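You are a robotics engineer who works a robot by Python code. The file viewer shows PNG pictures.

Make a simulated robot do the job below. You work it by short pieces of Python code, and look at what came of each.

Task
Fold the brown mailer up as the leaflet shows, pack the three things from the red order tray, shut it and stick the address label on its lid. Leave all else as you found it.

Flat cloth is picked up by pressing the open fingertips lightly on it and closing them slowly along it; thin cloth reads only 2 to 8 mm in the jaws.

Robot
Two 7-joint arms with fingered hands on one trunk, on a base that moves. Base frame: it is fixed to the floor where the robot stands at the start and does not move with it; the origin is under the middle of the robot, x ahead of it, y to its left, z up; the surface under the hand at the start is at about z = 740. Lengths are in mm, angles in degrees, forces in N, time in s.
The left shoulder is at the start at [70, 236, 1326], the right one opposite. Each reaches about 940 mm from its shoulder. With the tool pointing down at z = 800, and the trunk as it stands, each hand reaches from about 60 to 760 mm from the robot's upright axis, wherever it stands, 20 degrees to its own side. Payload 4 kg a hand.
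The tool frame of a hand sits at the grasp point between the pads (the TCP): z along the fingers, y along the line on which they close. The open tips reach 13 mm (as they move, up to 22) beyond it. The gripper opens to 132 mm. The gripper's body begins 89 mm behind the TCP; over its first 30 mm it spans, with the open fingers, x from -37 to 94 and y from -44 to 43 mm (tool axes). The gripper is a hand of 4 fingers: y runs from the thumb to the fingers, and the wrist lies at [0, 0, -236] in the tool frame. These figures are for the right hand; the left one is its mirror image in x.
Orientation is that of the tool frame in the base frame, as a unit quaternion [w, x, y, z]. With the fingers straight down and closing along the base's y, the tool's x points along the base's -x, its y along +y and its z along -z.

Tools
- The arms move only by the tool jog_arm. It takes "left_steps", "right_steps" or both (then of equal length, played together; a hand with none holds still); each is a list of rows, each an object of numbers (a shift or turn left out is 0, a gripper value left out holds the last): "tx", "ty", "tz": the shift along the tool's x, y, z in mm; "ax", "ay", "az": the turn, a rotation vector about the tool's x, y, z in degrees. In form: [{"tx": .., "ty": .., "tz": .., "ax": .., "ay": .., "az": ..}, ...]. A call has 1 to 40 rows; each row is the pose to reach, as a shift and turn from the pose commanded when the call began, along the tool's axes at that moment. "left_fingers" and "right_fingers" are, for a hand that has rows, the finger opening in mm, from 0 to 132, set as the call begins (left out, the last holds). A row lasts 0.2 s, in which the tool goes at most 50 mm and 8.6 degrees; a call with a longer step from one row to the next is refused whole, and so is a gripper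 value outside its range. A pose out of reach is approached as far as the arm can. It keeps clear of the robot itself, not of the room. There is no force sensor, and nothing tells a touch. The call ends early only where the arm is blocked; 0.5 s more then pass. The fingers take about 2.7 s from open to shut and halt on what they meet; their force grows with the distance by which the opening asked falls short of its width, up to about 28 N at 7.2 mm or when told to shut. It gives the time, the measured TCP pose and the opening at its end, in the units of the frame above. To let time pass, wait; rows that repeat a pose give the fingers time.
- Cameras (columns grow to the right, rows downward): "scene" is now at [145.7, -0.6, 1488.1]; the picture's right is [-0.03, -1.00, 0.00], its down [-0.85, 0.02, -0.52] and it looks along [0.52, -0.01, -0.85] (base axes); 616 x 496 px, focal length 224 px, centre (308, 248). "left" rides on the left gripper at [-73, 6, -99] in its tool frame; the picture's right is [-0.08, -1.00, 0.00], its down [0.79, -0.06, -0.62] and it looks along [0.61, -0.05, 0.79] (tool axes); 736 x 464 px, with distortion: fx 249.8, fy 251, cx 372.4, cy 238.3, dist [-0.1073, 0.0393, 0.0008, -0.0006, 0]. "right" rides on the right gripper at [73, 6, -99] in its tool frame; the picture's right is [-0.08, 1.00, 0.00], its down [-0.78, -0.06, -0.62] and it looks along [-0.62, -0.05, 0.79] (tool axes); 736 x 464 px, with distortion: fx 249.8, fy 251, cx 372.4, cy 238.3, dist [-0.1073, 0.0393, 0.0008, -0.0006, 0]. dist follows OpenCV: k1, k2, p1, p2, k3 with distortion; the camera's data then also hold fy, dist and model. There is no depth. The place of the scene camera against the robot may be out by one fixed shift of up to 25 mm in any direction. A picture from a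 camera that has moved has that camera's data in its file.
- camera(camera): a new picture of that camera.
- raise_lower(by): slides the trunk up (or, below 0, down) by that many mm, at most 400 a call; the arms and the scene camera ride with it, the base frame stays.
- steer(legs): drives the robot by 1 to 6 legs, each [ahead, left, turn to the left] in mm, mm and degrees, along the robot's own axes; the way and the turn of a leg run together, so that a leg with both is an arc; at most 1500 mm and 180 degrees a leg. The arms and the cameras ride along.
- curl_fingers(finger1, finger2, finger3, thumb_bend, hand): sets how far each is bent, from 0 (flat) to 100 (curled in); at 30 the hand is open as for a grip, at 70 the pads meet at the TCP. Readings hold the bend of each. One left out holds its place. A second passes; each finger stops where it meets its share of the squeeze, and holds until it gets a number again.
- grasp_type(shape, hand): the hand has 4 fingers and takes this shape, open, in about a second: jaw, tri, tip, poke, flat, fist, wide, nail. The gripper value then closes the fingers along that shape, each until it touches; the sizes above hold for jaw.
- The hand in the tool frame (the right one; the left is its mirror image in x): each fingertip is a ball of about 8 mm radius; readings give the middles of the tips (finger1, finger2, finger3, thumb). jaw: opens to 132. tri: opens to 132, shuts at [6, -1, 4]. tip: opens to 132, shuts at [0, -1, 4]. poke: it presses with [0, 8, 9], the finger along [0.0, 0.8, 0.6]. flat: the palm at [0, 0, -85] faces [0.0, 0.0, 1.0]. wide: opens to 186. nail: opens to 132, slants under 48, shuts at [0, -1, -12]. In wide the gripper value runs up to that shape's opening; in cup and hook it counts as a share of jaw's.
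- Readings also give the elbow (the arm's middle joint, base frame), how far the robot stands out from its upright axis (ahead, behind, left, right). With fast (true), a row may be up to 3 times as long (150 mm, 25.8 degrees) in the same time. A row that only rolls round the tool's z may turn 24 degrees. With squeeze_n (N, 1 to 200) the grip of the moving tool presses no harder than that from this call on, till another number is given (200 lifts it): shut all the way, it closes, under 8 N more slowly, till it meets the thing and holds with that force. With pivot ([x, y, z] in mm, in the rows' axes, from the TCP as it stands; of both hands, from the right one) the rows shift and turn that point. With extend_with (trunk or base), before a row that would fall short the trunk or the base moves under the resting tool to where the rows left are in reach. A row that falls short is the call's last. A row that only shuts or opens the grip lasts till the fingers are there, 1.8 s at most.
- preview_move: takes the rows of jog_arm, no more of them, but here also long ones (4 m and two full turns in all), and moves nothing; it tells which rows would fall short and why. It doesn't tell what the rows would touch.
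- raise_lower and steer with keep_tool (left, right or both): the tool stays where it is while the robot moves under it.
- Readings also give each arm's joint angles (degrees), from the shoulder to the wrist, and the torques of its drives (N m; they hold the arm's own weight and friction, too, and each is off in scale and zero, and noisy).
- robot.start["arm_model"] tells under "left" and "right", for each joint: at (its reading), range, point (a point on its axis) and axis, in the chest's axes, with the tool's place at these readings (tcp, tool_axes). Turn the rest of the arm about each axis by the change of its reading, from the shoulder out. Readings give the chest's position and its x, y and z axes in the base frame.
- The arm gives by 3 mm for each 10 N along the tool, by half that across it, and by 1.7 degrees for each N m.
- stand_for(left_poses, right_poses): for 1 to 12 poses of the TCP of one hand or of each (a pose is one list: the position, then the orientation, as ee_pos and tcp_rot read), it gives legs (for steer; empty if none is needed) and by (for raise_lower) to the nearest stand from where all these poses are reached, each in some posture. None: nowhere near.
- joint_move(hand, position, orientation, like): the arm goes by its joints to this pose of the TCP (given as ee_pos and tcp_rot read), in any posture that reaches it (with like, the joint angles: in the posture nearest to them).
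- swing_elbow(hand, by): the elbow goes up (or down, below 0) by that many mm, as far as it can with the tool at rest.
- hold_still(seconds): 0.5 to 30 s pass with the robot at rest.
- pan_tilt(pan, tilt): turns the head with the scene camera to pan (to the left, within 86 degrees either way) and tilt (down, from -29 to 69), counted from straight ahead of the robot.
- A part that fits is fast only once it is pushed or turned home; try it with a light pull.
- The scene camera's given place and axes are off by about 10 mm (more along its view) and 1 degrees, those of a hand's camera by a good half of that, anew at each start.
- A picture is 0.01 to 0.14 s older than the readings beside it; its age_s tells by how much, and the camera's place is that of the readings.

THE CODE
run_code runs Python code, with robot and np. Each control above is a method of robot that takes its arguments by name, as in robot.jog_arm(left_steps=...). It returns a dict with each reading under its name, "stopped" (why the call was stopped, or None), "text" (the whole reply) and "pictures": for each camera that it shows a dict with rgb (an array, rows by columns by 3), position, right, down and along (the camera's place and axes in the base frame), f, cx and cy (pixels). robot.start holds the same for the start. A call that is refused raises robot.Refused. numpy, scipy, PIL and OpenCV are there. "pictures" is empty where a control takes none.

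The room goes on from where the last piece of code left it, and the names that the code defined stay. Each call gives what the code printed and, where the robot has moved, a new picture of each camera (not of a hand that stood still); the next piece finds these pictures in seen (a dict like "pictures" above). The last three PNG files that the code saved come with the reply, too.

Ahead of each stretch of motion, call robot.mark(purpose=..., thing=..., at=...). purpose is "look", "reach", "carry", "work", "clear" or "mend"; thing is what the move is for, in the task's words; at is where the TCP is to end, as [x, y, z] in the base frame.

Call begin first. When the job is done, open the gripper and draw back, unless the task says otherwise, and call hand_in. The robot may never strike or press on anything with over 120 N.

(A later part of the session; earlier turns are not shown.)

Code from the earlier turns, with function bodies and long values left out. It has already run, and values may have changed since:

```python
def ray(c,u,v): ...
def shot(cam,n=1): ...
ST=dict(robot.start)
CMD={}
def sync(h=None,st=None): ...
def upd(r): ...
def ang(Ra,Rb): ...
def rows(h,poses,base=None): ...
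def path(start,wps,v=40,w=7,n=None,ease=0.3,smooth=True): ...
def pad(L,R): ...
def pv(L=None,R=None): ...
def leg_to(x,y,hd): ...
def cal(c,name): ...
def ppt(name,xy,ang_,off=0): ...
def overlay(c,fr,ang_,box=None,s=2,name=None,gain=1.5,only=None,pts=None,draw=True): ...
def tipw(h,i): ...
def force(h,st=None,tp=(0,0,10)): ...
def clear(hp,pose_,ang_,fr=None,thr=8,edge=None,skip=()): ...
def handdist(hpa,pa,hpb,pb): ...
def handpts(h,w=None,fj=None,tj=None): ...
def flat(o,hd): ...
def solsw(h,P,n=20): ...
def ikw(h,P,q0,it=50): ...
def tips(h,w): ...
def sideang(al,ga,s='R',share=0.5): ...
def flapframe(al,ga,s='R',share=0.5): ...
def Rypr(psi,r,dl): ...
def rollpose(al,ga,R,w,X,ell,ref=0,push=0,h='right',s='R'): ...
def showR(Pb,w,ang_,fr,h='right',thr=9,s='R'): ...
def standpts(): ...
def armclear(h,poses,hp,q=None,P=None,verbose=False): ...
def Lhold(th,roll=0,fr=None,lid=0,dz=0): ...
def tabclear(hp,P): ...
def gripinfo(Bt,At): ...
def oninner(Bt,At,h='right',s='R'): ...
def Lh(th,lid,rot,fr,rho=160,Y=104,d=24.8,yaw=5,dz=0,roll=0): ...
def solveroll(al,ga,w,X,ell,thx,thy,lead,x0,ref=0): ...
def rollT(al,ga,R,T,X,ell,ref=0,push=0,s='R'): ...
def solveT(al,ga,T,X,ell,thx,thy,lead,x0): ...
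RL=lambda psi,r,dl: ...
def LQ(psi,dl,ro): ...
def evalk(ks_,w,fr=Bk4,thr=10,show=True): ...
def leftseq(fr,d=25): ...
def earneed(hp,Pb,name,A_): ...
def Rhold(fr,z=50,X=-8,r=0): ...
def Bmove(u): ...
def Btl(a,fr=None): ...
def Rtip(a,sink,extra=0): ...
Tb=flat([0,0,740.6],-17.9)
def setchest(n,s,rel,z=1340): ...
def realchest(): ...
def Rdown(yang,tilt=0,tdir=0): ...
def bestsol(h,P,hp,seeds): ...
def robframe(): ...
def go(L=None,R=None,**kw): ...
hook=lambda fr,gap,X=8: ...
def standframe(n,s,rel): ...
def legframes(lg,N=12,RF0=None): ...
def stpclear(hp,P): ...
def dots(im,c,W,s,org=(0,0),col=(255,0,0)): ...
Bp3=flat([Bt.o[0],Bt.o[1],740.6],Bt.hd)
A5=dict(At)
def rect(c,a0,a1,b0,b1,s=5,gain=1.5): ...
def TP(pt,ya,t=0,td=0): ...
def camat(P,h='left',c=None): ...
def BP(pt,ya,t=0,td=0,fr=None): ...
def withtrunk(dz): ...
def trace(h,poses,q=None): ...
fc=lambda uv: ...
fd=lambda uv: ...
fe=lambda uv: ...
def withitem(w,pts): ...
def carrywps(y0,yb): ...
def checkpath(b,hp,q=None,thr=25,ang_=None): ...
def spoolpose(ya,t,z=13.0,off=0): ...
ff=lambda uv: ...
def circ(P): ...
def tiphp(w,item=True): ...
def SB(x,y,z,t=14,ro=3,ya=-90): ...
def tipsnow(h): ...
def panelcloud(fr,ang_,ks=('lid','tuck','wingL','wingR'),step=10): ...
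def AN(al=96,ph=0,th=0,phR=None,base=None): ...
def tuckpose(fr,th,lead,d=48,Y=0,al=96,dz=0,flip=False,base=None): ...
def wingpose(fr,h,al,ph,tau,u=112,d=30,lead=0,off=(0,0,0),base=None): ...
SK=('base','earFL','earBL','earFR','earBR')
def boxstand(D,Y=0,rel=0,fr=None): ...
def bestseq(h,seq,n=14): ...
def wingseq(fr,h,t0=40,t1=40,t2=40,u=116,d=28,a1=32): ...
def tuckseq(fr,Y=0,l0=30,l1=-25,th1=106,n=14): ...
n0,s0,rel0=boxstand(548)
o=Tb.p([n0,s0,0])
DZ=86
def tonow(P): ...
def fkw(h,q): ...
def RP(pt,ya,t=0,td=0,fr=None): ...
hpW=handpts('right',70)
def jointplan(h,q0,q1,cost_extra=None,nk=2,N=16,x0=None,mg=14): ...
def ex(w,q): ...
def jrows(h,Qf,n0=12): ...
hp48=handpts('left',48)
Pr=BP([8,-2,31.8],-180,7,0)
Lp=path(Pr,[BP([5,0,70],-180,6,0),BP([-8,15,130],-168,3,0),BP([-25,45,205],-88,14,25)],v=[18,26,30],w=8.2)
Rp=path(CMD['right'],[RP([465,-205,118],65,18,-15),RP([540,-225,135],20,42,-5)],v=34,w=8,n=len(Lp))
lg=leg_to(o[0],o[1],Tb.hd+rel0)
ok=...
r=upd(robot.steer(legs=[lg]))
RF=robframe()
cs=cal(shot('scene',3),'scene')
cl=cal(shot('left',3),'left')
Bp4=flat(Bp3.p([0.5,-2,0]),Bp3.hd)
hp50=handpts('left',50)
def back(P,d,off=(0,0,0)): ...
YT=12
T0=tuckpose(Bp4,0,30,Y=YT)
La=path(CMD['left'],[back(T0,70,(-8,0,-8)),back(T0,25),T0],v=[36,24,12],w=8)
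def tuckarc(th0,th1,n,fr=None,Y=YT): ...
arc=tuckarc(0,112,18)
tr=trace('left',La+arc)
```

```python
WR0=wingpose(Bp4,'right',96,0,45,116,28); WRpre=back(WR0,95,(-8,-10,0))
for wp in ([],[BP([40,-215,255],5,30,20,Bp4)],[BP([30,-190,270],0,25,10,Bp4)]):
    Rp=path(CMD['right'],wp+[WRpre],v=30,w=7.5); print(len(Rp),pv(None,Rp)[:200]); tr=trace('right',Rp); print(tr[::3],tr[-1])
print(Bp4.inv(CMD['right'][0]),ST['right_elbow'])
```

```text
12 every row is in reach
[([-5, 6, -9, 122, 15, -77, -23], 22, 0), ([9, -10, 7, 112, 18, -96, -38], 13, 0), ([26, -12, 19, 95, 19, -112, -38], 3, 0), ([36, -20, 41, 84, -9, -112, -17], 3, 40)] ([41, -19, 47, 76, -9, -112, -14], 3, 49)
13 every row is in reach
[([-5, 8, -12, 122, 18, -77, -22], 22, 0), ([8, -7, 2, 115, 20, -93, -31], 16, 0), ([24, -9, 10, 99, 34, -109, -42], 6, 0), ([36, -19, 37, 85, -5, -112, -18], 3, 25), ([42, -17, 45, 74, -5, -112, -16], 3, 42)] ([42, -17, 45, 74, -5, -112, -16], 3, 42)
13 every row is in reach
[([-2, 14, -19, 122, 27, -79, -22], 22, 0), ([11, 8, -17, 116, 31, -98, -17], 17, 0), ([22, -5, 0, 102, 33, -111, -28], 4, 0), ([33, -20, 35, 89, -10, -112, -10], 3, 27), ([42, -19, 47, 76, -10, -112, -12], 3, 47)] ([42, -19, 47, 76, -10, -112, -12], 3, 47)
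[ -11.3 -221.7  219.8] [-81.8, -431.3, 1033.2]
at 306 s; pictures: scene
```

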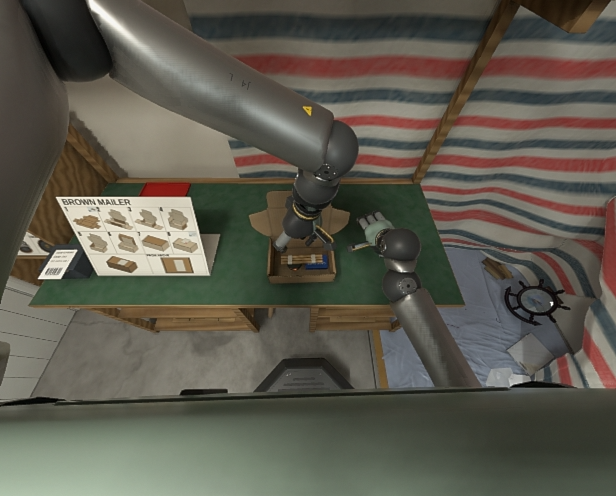

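```python
Rp=path(CMD['right'],[WRpre],v=30,w=7.5)
full=Rp+[back(WR0,45),WR0]+wingseq(Bp4,'right',45,56,38)[1:]
print(len(full)); r_=robot.preview_move(right_steps=rows('right',full)); print(r_['text']); print([k for k in r_])
hp70=handpts('right',70)
for P_ in Rp:
    s=clear(hp70,P_,A5,Bp4,thr=25,skip=SK)
    if s: print(Bp4.inv(P_[0]).round(0),s)
a,b=pad(La+arc,Rp); print([handdist(hp50,x,hp70,y) for x,y in zip(a,b)][::3])
```

```text
37
every row is in reach
right fingertips at the last pose, as now bent (base frame): [[402.0, -403.0, 877.0], [405.0, -403.0, 854.0], [407.0, -403.0, 831.0], [429.0, -319.0, 857.0]]
['stopped', 'text', 'every row is in reach', 'right fingertips at the last pose, as now bent (base frame)', 'pictures']
['f1.1/cam 86', 'cam/cam 91', 'cam/cam 100', 'cam/cam 119', 'cam/cam 138', 'cam/th.0tip 148', 'cam/th.0tip 147', 'cam/th.0tip 150', 'cam/th.0tip 153', 'cam/th.0tip 156', 'cam/th.0tip 158']
at 306 s; pictures: scene
```

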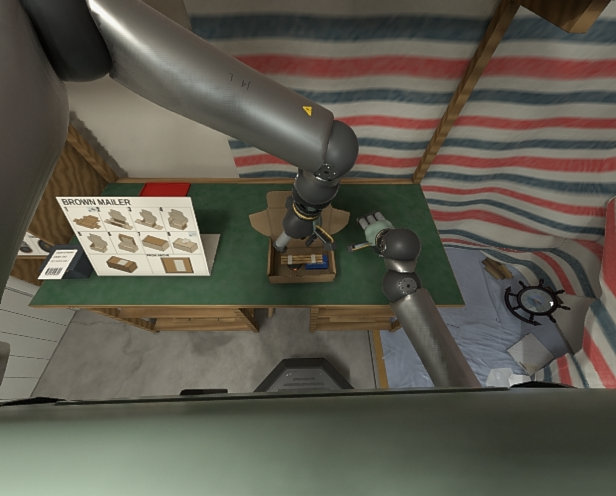

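```python
La=path(CMD['left'],[back(T0,70,(-8,0,-8)),back(T0,25),back(T0,10)],v=[32,22,14],w=7,n=13)
Rp=path(CMD['right'],[WRpre],v=30,w=7.5,n=13)
r=go(La,Rp,lf=44,rf=44,squeeze_n=200)
cl=cal(shot('left',3),'left'); overlay(cl,Bp4,A5,name='a.png',gain=1.8)
cr=cal(shot('right',3),'right'); overlay(cr,Bp4,A5,name='b.png',gain=1.8); print(ST['right_elbow'],ST['left_elbow'])
```

```text
left pos [ 575.3 -285.2 1027.7] err [ 1.2  0.4 -0.1] rot err [ 0.2  0.1 -0.1] w 43.3 q [  98.    9. -111.   83.  -65.  -13.  165.]
right pos [ 511.2 -503.  1004.2] err [3.6 0.  1.7] rot err [-0.1  0.1  0.2] w 44.7 q [ 79.  25. -92.  27. -83.  46.  91.]
[227.6, -563.5, 1308.5] [424.6, 20.1, 1406.1]
at 312 s; pictures: scene, right, left, a.png, b.png
```

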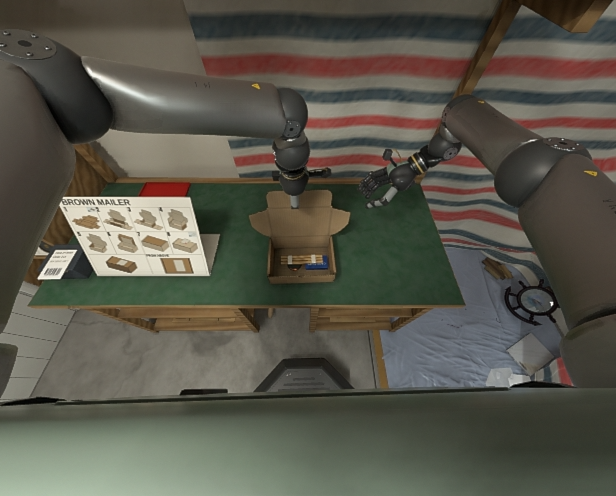

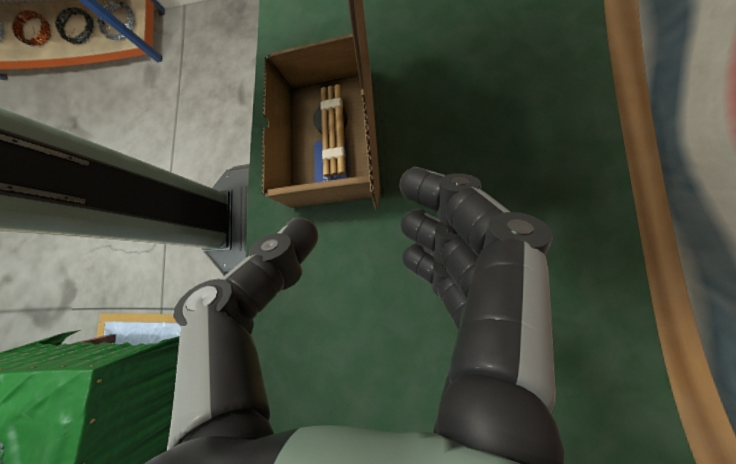

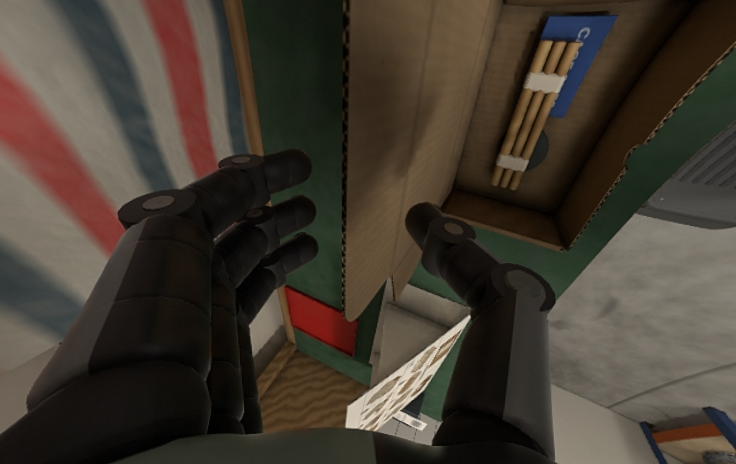

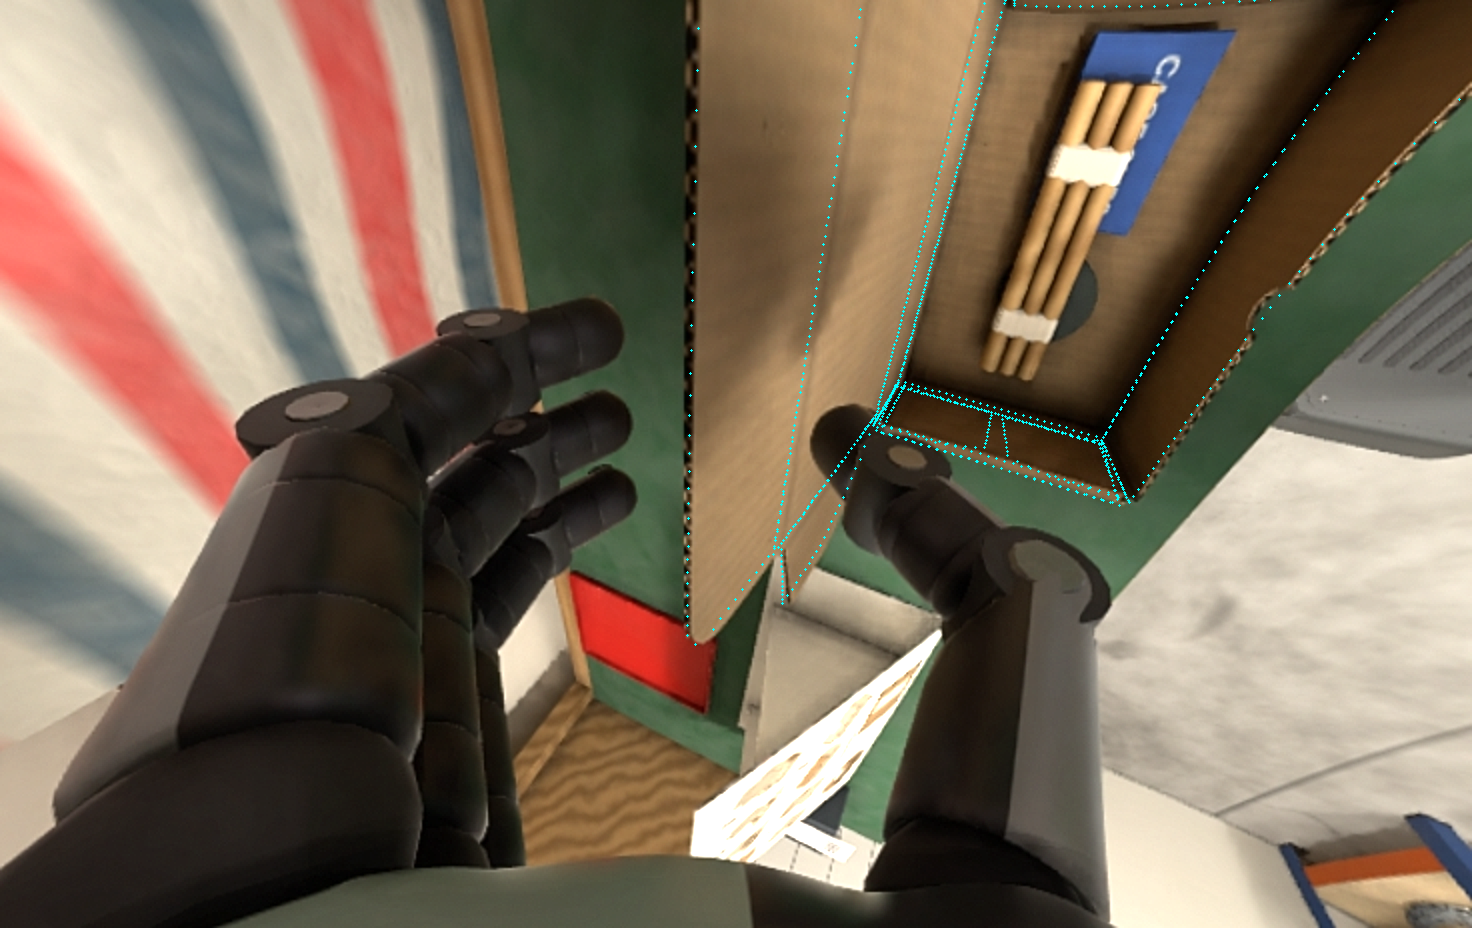

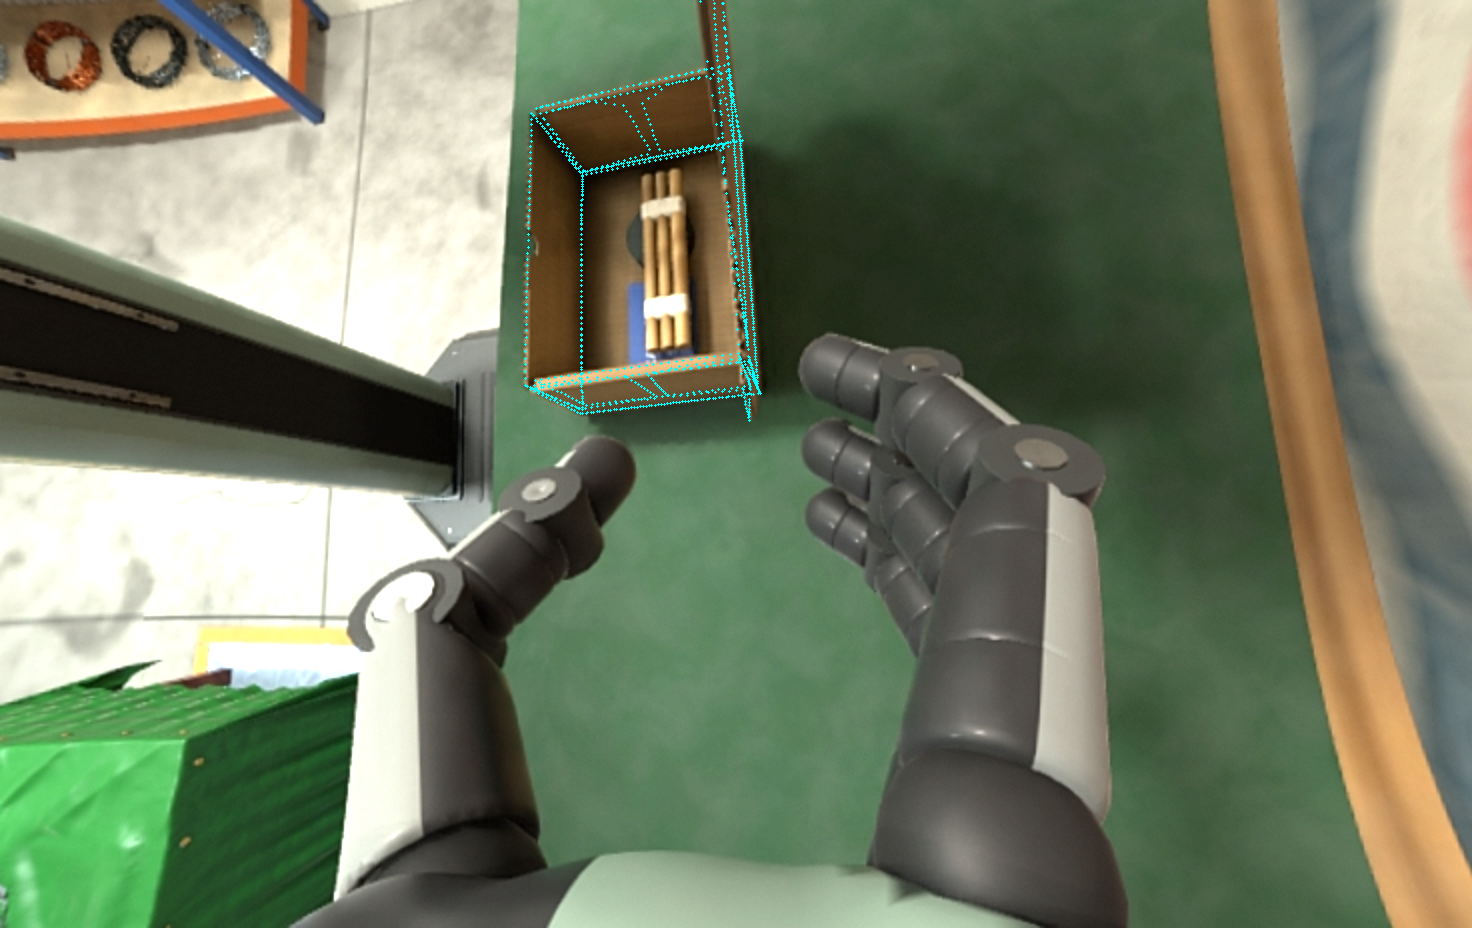

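```python
f0=force('left')[0]
r=go(path(CMD['left'],[T0],n=2)+[T0]*3,None,lf=0); print(ST['left_fingertips'],Bp4.R.T@(force('left')[0]-f0))
assert ST['left_gripper_width']<9
robot.mark(purpose='work',thing="fold the mailer's tuck flap in",at=[float(x) for x in arc[-1][0]])
r=go(arc[:7]); print(ST['left_fingertips'],Bp4.R.T@(force('left')[0]-f0))
cl=cal(shot('left',2),'left'); overlay(cl,Bp4,AN(94,0,43.5),name='a.png',gain=1.8)
cr=cal(shot('right',2),'right'); overlay(cr,Bp4,AN(94,0,43.5),name='b.png',gain=1.8,box=(200,0,460,240),s=4);
```

```text
left pos [ 580.7 -286.4 1017.3] err [ 2.7  0.3 -1.4] rot err [ 0.2  0.1 -0.1] w 8.1 q [  97.    8. -112.   82.  -64.  -14.  164.]
[[-23.4, 13.3, 5.2], [0.0, 11.3, 5.7], [22.9, 11.9, 5.0], [-0.1, -13.7, 5.3]] [ 0.9 -0.3 -1.1]
left pos [ 538.1 -273.7 1009.7] err [0.9 1.2 5.2] rot err [-0.5 -0.3 -0.1] w 0.7 q [  76.   15. -105.  103.  -65.  -79.  170.]
[[-22.9, 9.5, 5.6], [0.0, 7.9, 5.8], [23.0, 8.7, 5.0], [-0.1, -6.2, 1.2]] [ 1.  -1.6  9. ]
at 315 s; pictures: scene, left, a.png, b.png
```

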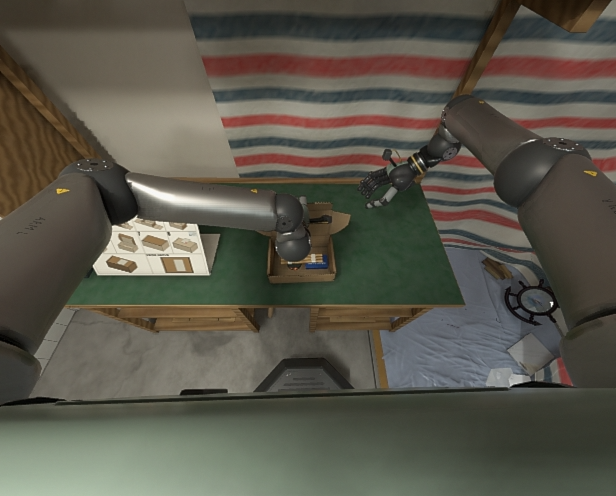

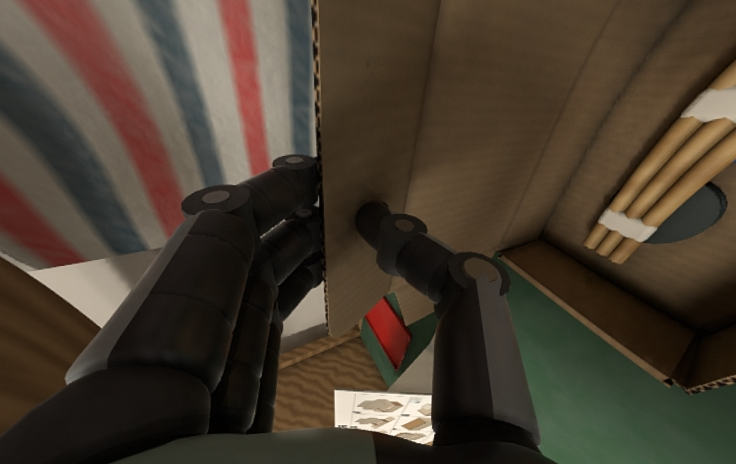

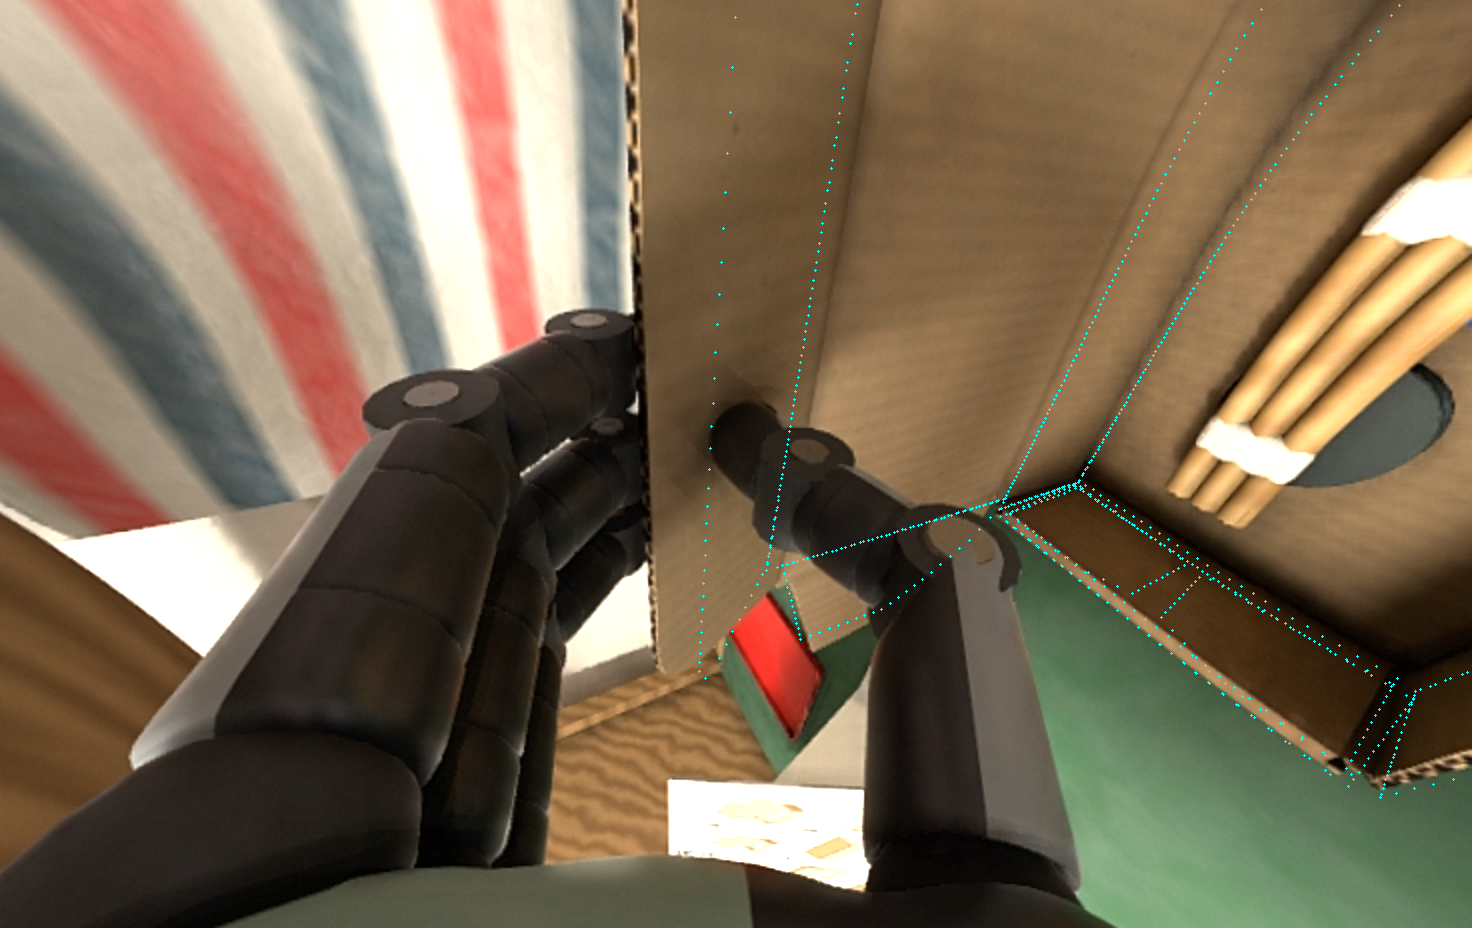

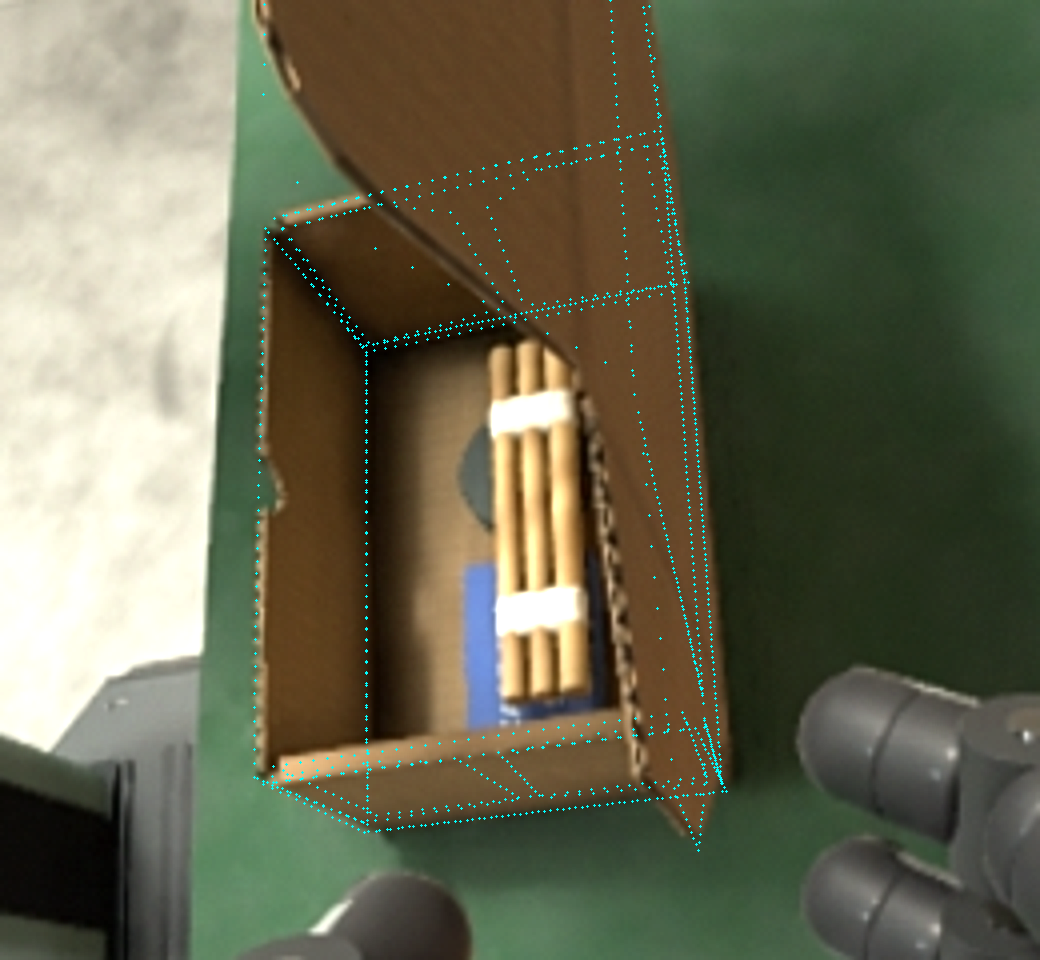

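```python
from scipy.optimize import least_squares
def xzray(c,uvs,fr):
    o=fr.inv(np.array(c['position'])); D=np.array([fr.R.T@ray(c,u,v) for u,v in uvs]); d=D[:,[0,2]]; d/=np.linalg.norm(d,axis=1)[:,None]
    return o[[0,2]],d
def circ(o,d,c0,r):
    b=d@(o-c0); disc=b*b-((o-c0)@(o-c0)-r*r); 
    if disc<0: return [o+d*(-b)]
    return [o+d*t for t in (-b-np.sqrt(disc),-b+np.sqrt(disc)) if t>0]
def lidmeas(c,crease,edge,fr,H=None):
    H=ppt('lid',(152,0),A5)[[0,2]] if H is None else np.array(H,float)
    o,d=xzray(c,crease,fr); print('crease',[np.round(circ(o,x,H,149),1).tolist() for x in d]); Cs=circ(o,d.mean(0)/np.linalg.norm(d.mean(0)),H,149); C=Cs[0]
    al=np.degrees(np.arctan2(C[1]-H[1],H[0]-C[0])); o,d=xzray(c,edge,fr); dm=d.mean(0)/np.linalg.norm(d.mean(0))
    for E in circ(o,dm,C,67): print('alpha',round(al,1),'C',C.round(1),'edge',E.round(1),'theta',round(al-np.degrees(np.arctan2(E[1]-C[1],C[0]-E[0])),1))
lidmeas(cl,[(440,0),(424,100),(407,205)],[(316,10),(320,150),(326,300)],Bp4)
print(Bp4.inv(np.array([tipw('left',i) for i in (1,3)])).round(1))
o,d=xzray(cl,[(619,0),(560,110),(503,243)],Bp4); print('hinge',[(o+x*(78-o[1])/x[1]).round(1) for x in d])
```

```text
crease [[[84.5, 225.6], [226.1, 109.9]], [[83.3, 225.7], [226.7, 107.2]], [[81.4, 225.7], [227.6, 102.7]]]
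alpha 90.8 C [ 83.1 225.7] edge [ 59.5 288.4] theta 21.5
alpha 90.8 C [ 83.1 225.7] edge [138.9 262.7] theta -55.6
[[ 67.5  13.4 273.3]
 [ 56.8  13.2 263.1]]
hinge [array([87.9, 78. ]), array([88.5, 78. ]), array([83., 78.])]
at 315 s; pictures: none, as the robot has not moved
```

```python
arc2=[tuckpose(Bp4,th,np.interp(th,[43.5,75,112],[22,3,-27]),d=np.interp(th,[43.5,70],[48,45]),Y=YT,al=np.interp(th,[43.5,80],[94.3,93]),dz=-2.5) for th in np.linspace(43.5,112,11)[1:]]
r=go(arc2[:6]); print(ST['left_fingertips'],Bp4.R.T@(force('left')[0]-f0))
cl=cal(shot('left',2),'left'); overlay(cl,Bp4,AN(93,0,84),name='a.png',gain=1.8)
cr=cal(shot('right',2),'right'); overlay(cr,Bp4,AN(93,0,84),name='b.png',gain=1.8,box=(140,0,460,240),s=4);
```

```text
left pos [ 520.2 -268.7  975.9] err [0.4 1.1 2.8] rot err [-0.4 -0.5 -0.3] w 0.0 q [  77.    6. -128.   99.  -41.  -96.  170.]
[[-23.1, 7.0, 3.9], [-0.2, 5.9, 4.9], [22.3, 7.4, 3.1], [0.2, -7.8, 3.1]] [ 1.7 -0.5  5.4]
at 317 s; pictures: scene, left, a.png, b.png
```

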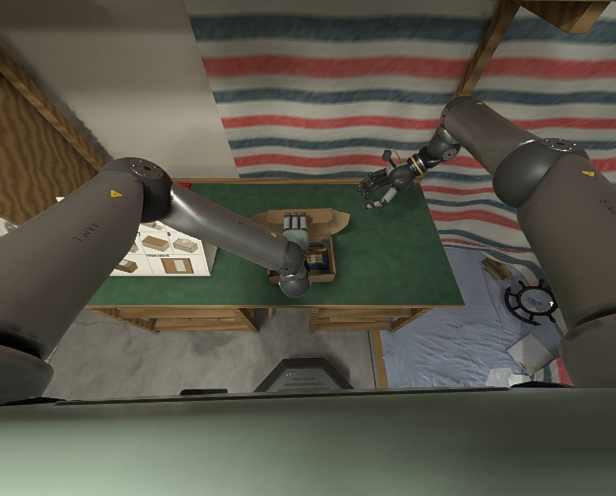

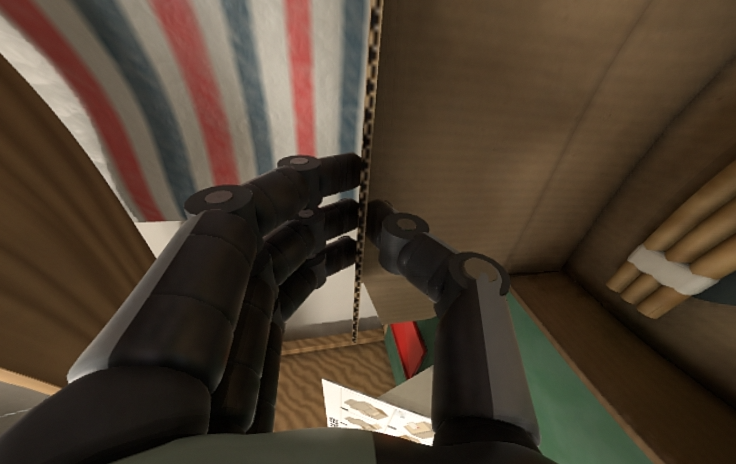

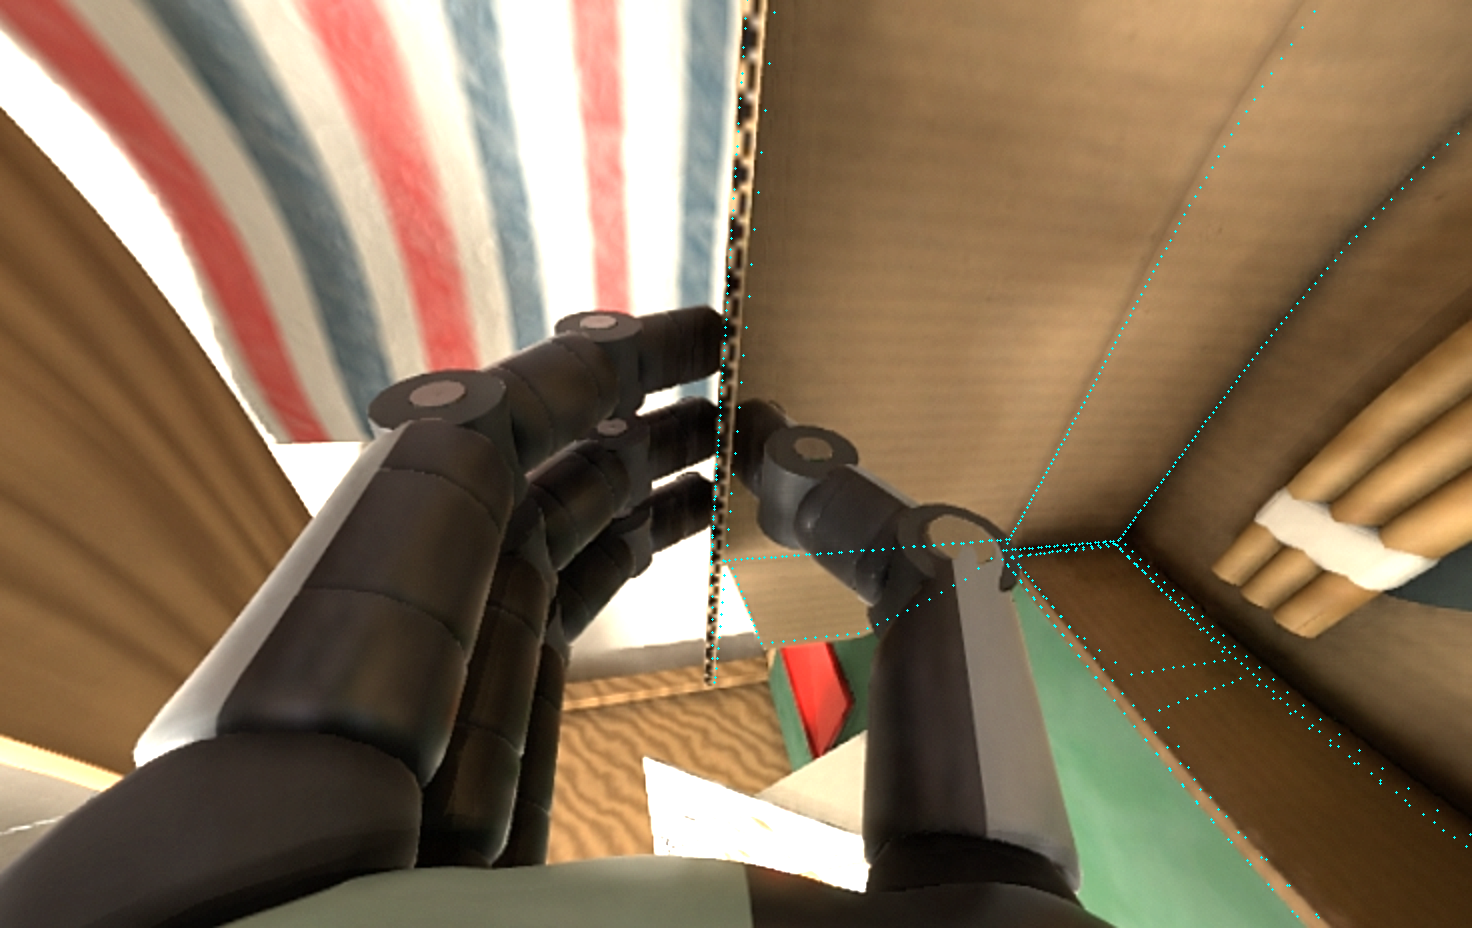

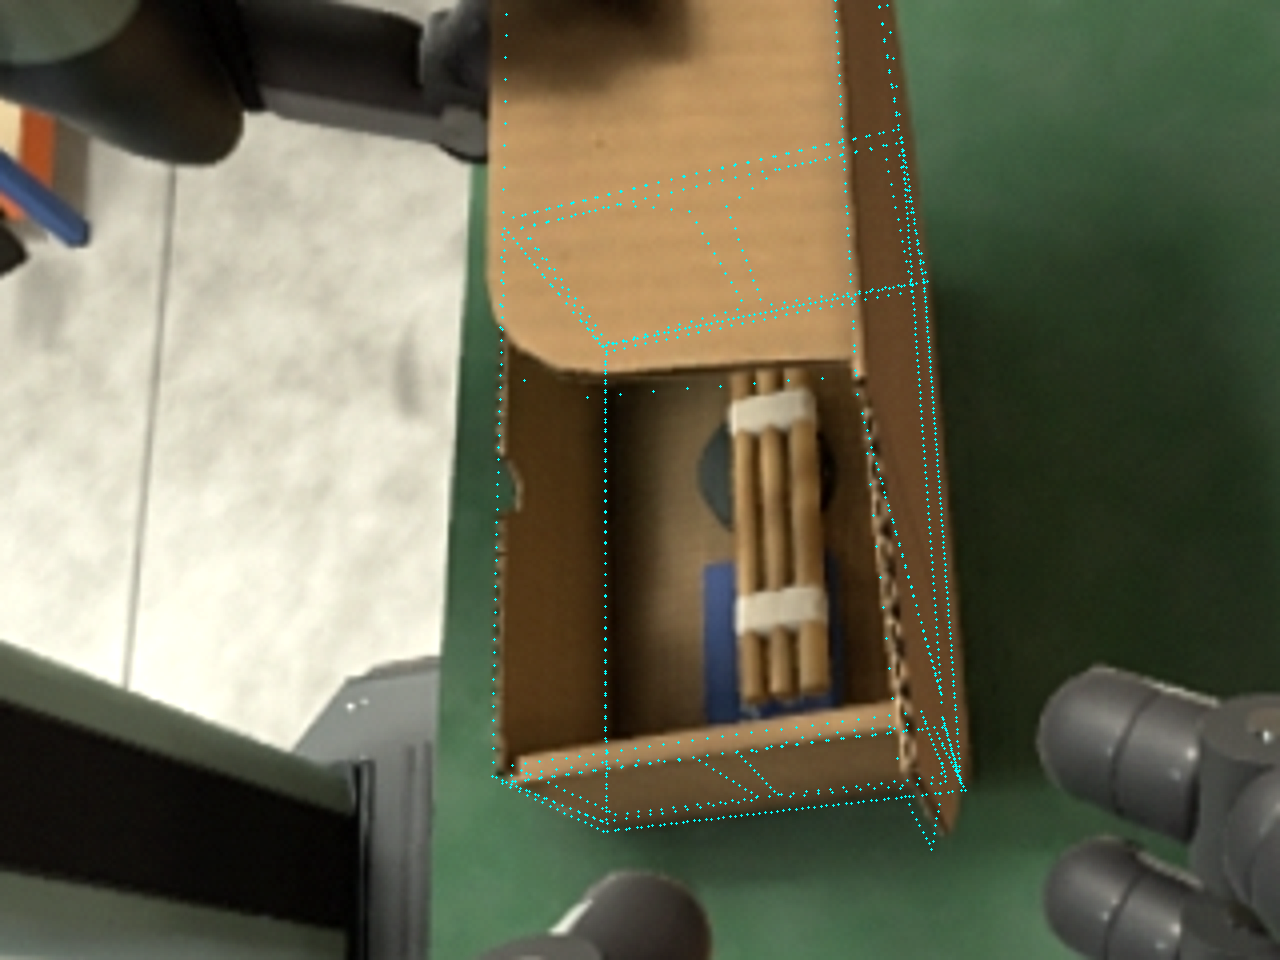

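```python
r=go(arc2[6:]); print(ST['left_fingertips'],Bp4.R.T@(force('left')[0]-f0))
cl=cal(shot('left',2),'left'); overlay(cl,Bp4,AN(93,0,112),name='a.png',gain=1.8)
WL0=wingpose(Bp4,'left',96,0,45,116,28); WLpre=back(WL0,95,(-8,10,0))
def tp2(th,ld,s=0,Y=YT): return back(tuckpose(Bp4,th,ld,d=45,Y=Y,al=94),s)
Lw=path(CMD['left'],[tp2(85,-3),tp2(62,8,10),tp2(56,5,55,Y=YT+15),BP([10,150,300],-8,36,-50,Bp4),WLpre],v=[14,14,22,34,34],w=8)
print(len(Lw),pv(Lw)); tr=trace('left',Lw); print(tr[::3],tr[-1]); hp44=handpts('left',44)
for P_ in Lw[5:]:
    s=clear(hp44,P_,AN(95,0,55),Bp4,thr=20,skip=SK)
    if s: print(Bp4.inv(P_[0]).round(0),s)
print(armclear('left',Lw+[WL0],hp44)[0], armclear('left',wingseq(Bp4,'left',45,56,38),hp44,q=tr[-1][0])[0])
```

```text
left pos [ 522.3 -269.5  956.4] err [0.7 0.8 4.9] rot err [-0.4 -0.8  0.2] w 0.0 q [  76.    0. -137.   92.  -33.  -99.  170.]
[[-23.4, 6.1, 4.1], [-0.2, 5.9, 4.9], [22.5, 6.4, 4.1], [0.4, -10.1, 3.8]] [ 1.5 -0.1  8.2]
18 every row is in reach
[([79, 1, -140, 95, -15, -96, 155], 7, 0), ([79, 15, -126, 106, -3, -88, 128], 21, 0), ([57, 31, -91, 119, -7, -87, 98], 25, 0), ([-1, -19, -2, 126, -2, -88, -7], 4, 0), ([18, -20, 15, 112, 25, -112, -39], 3, 11), ([31, -20, 39, 96, -6, -112, -20], 3, 54)] ([36, -20, 43, 84, -6, -112, -17], 3, 55)
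(41, 'block', 17) (50, 'wrist2', 0)
at 318 s; pictures: scene, left, a.png
```

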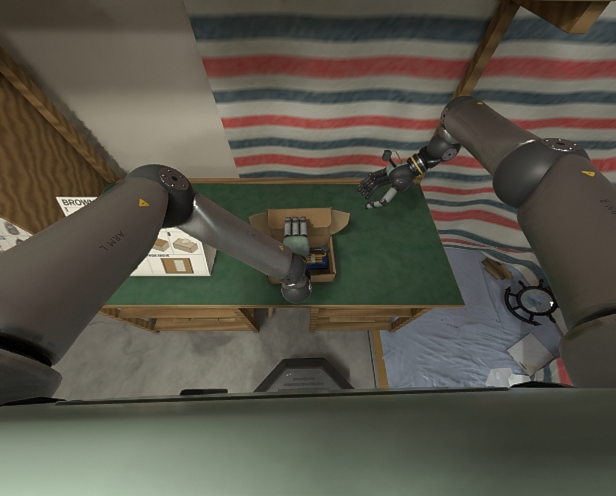

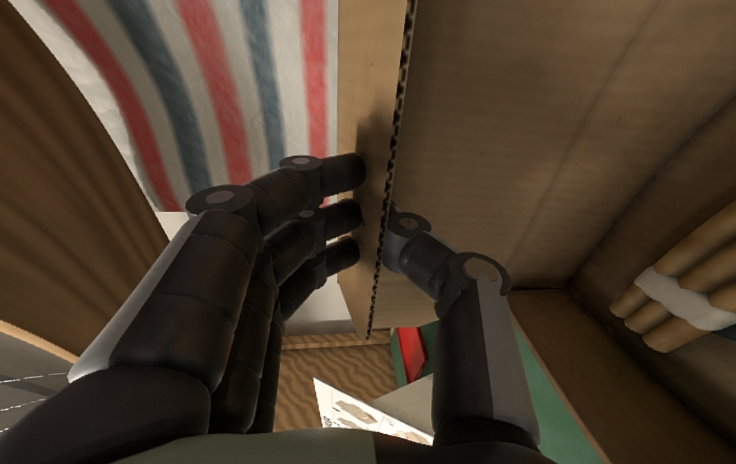

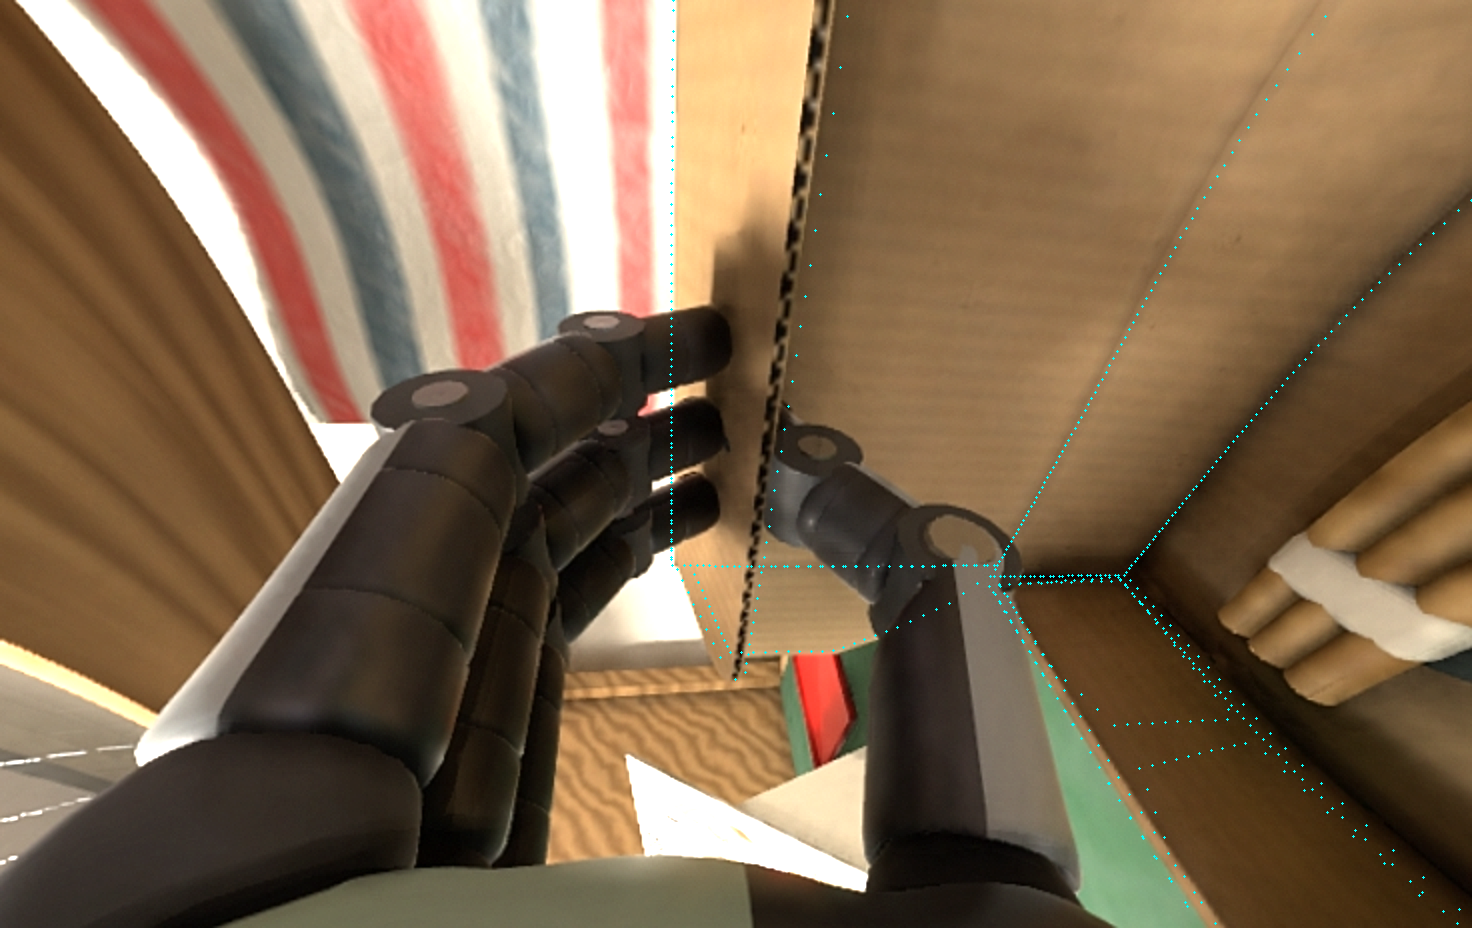

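```python
WLpre=back(WL0,50,(-3,3,0))
Lw=path(CMD['left'],[tp2(85,-3),tp2(62,4,10),tp2(56,-4,52,Y=YT+15),BP([30,130,305],0,22,-15,Bp4),back(WL0,85,(-10,-10,10)),WLpre],v=[14,14,22,34,34,24],w=8)
print(len(Lw),pv(Lw)); tr=trace('left',Lw); print(tr[::3],tr[-1])
for P_ in Lw[4:]:
    s=clear(hp44,P_,AN(95,0,55),Bp4,thr=20,skip=SK)
    if s: print(Bp4.inv(P_[0]).round(0),s)
print(armclear('left',Lw+[WL0],hp44)[0], armclear('left',[WL0]+wingseq(Bp4,'left',45,56,38),hp44,q=[74,27,-99,45,-55,45,118])[0])
print(pv(Lw[::2]+[WL0]+wingseq(Bp4,'left',45,56,38)[1:]))
```

```text
20 left hand would fall short: row 11, 14, 15, 16, 17, 18, 19, 20 (row 11: the arm would meet the robot's body; short by 11.0 mm and 3.0 degrees; another posture of the arm reaches the last pose; with extend_with the robot looks for a place from which the rows ar
[([79, 1, -140, 95, -15, -96, 155], 7, 0), ([79, 14, -128, 105, -2, -88, 129], 19, 0), ([41, 27, -69, 116, -13, -89, 85], 26, 0), ([14, -2, -14, 117, -9, -103, 23], 12, 0), ([24, -20, 17, 103, -12, -112, 1], 3, 17), ([35, -17, 28, 83, 13, -112, -23], 3, 34), ([47, -12, 41, 60, 13, -112, -27], 3, 25)] ([47, -11, 41, 57, 13, -112, -28], 3, 14)
[ 41.  12. 257.] tuck:f1.0tip 11-
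[ 32.  15. 273.] tuck:f1.0tip 19-
(33, 'block', 19) (50, 'wrist2', 1)
left hand would fall short: row 7, 8, 9, 10, 11, 12, 13, 14, 15, 16, 17, 18, 19, 20, 21, 22, 23, 24, 25, 26, 27, 28, 29, 30, 31, 32, 33, 34 (row 7: the arm would meet the robot's body; short by 35.0 mm and 16.0 degrees; another posture of the arm reaches the l
at 318 s; pictures: scene
```

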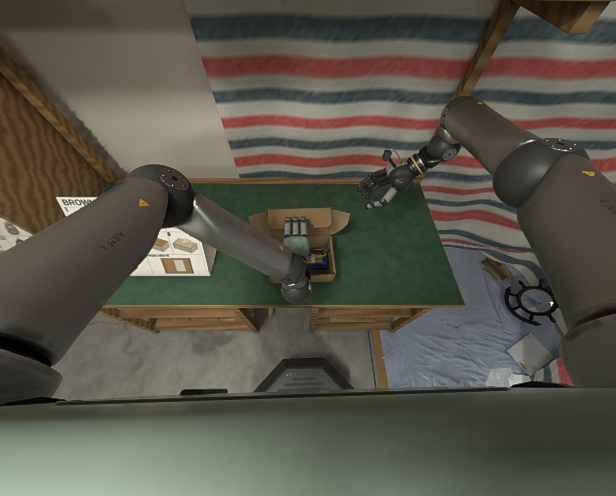

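```python
ws=wingseq(Bp4,'left',45,56,38)
for mid in (BP([5,110,295],-15,50,-35,Bp4),BP([0,100,290],-25,52,-40,Bp4),BP([10,150,300],-8,40,-50,Bp4)):
    Lw=path(CMD['left'],[tp2(85,-3),tp2(62,4,10),tp2(56,2,52,Y=YT+15),mid,back(WL0,85,(-14,-10,10)),WLpre],v=[14,14,22,34,34,24],w=8)
    print(len(Lw),pv(Lw)[:150],'|',pv(Lw+[WL0]+ws[2::2])[:100]); tr=trace('left',Lw); print(tr[::3],tr[-1])
    print([(i,clear(hp44,P_,AN(95,0,55),Bp4,thr=20,skip=SK)) for i,P_ in enumerate(Lw) if i>4 and clear(hp44,P_,AN(95,0,55),Bp4,thr=20,skip=SK)],min(stpclear(hp44,P_) for P_ in Lw))
```

```text
22 every row is in reach | every row is in reach
[([79, 1, -140, 95, -15, -96, 155], 7, 0), ([80, 13, -129, 104, -2, -88, 131], 18, 0), ([57, 29, -91, 116, -7, -87, 99], 28, 0), ([16, 33, -32, 125, -42, -63, 83], 19, 0), ([30, 46, -32, 115, -63, -27, 108], 21, 0), ([55, 49, -55, 90, -65, 3, 116], 19, 0), ([76, 38, -86, 57, -67, 36, 114], 17, 0), ([78, 30, -99, 44, -61, 47, 114], 23, 0)] ([78, 30, -99, 44, -61, 47, 114], 23, 0)
[(5, 'tuck:f1.0tip 16-')] 33
23 every row is in reach | every row is in reach
[([79, 1, -140, 95, -15, -96, 155], 7, 0), ([80, 13, -129, 105, -2, -88, 130], 18, 0), ([56, 29, -90, 116, -8, -88, 98], 27, 0), ([28, 42, -51, 125, -28, -61, 84], 19, 0), ([30, 51, -41, 119, -49, -27, 98], 25, 0), ([50, 51, -52, 99, -62, -2, 112], 22, 0), ([71, 43, -77, 68, -66, 25, 114], 18, 0), ([79, 32, -97, 48, -63, 46, 114], 21, 0)] ([78, 30, -99, 44, -61, 47, 114], 23, 0)
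[(5, 'tuck:f1.0tip 17-')] 33
20 every row is in reach | every row is in reach
[([79, 1, -140, 95, -15, -96, 155], 7, 0), ([79, 14, -127, 105, -3, -88, 129], 20, 0), ([53, 29, -86, 117, -9, -88, 96], 27, 0), ([-2, -20, -1, 126, -6, -85, -4], 3, 0), ([18, -20, 14, 112, 33, -112, -46], 3, 8), ([38, -20, 41, 84, 0, -112, -21], 3, 35), ([46, -14, 46, 64, -2, -112, -16], 3, 23)] ([47, -13, 47, 60, -2, -112, -16], 3, 13)
[(5, 'tuck:f1.0tip 19-')] 33
at 318 s; pictures: scene
```

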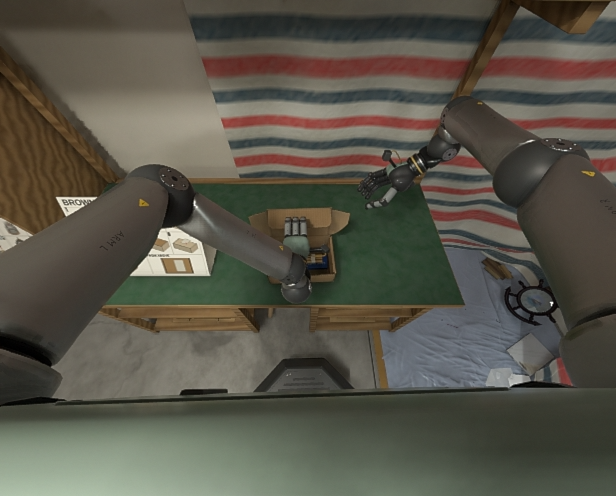

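```python
mid=BP([0,100,290],-25,52,-40,Bp4); WLpre=back(WL0,42,(-3,0,0))
Lw=path(CMD['left'],[tp2(85,-3),tp2(62,4,10),tp2(56,2,52,Y=YT+15),mid,back(WL0,80,(-14,-14,12)),WLpre],v=[14,14,22,34,34,24],w=8)
print(armclear('left',Lw,hp44)[0])
Rw=[CMD['right']]*(len(Lw)-6)+path(CMD['right'],[back(WR0,42,(-3,0,0))],n=6)
robot.mark(purpose='reach',thing="the lid's two wings",at=[float(x) for x in WL0[0]])
r=go(Lw,Rw,lf=44)
cl=cal(shot('left',3),'left'); overlay(cl,Bp4,AN(95,0,55),name='a.png',gain=1.8)
cr=cal(shot('right',3),'right'); overlay(cr,Bp4,AN(95,0,55),name='b.png',gain=1.8)
cs=cal(shot('scene',3),'scene'); overlay(cs,Bp4,AN(95,0,55),box=(210,140,400,300),s=6,name='c.png',gain=1.6);
```

```text
(38, 'block', 22)
left pos [ 618.7 -133.6  965.5] err [3.2 1.7 0.3] rot err [ 0.  -0.1 -0. ] w 44.5 q [  79.   32. -102.   51.  -54.   47.  120.]
right pos [ 521.7 -455.7  967.3] err [-0.2  2.   2.1] rot err [-0.1  0.1  0.1] w 44.7 q [ 74.  27. -86.  38. -73.  39. 103.]
at 324 s; pictures: scene, right, left, a.png, b.png, c.png
```

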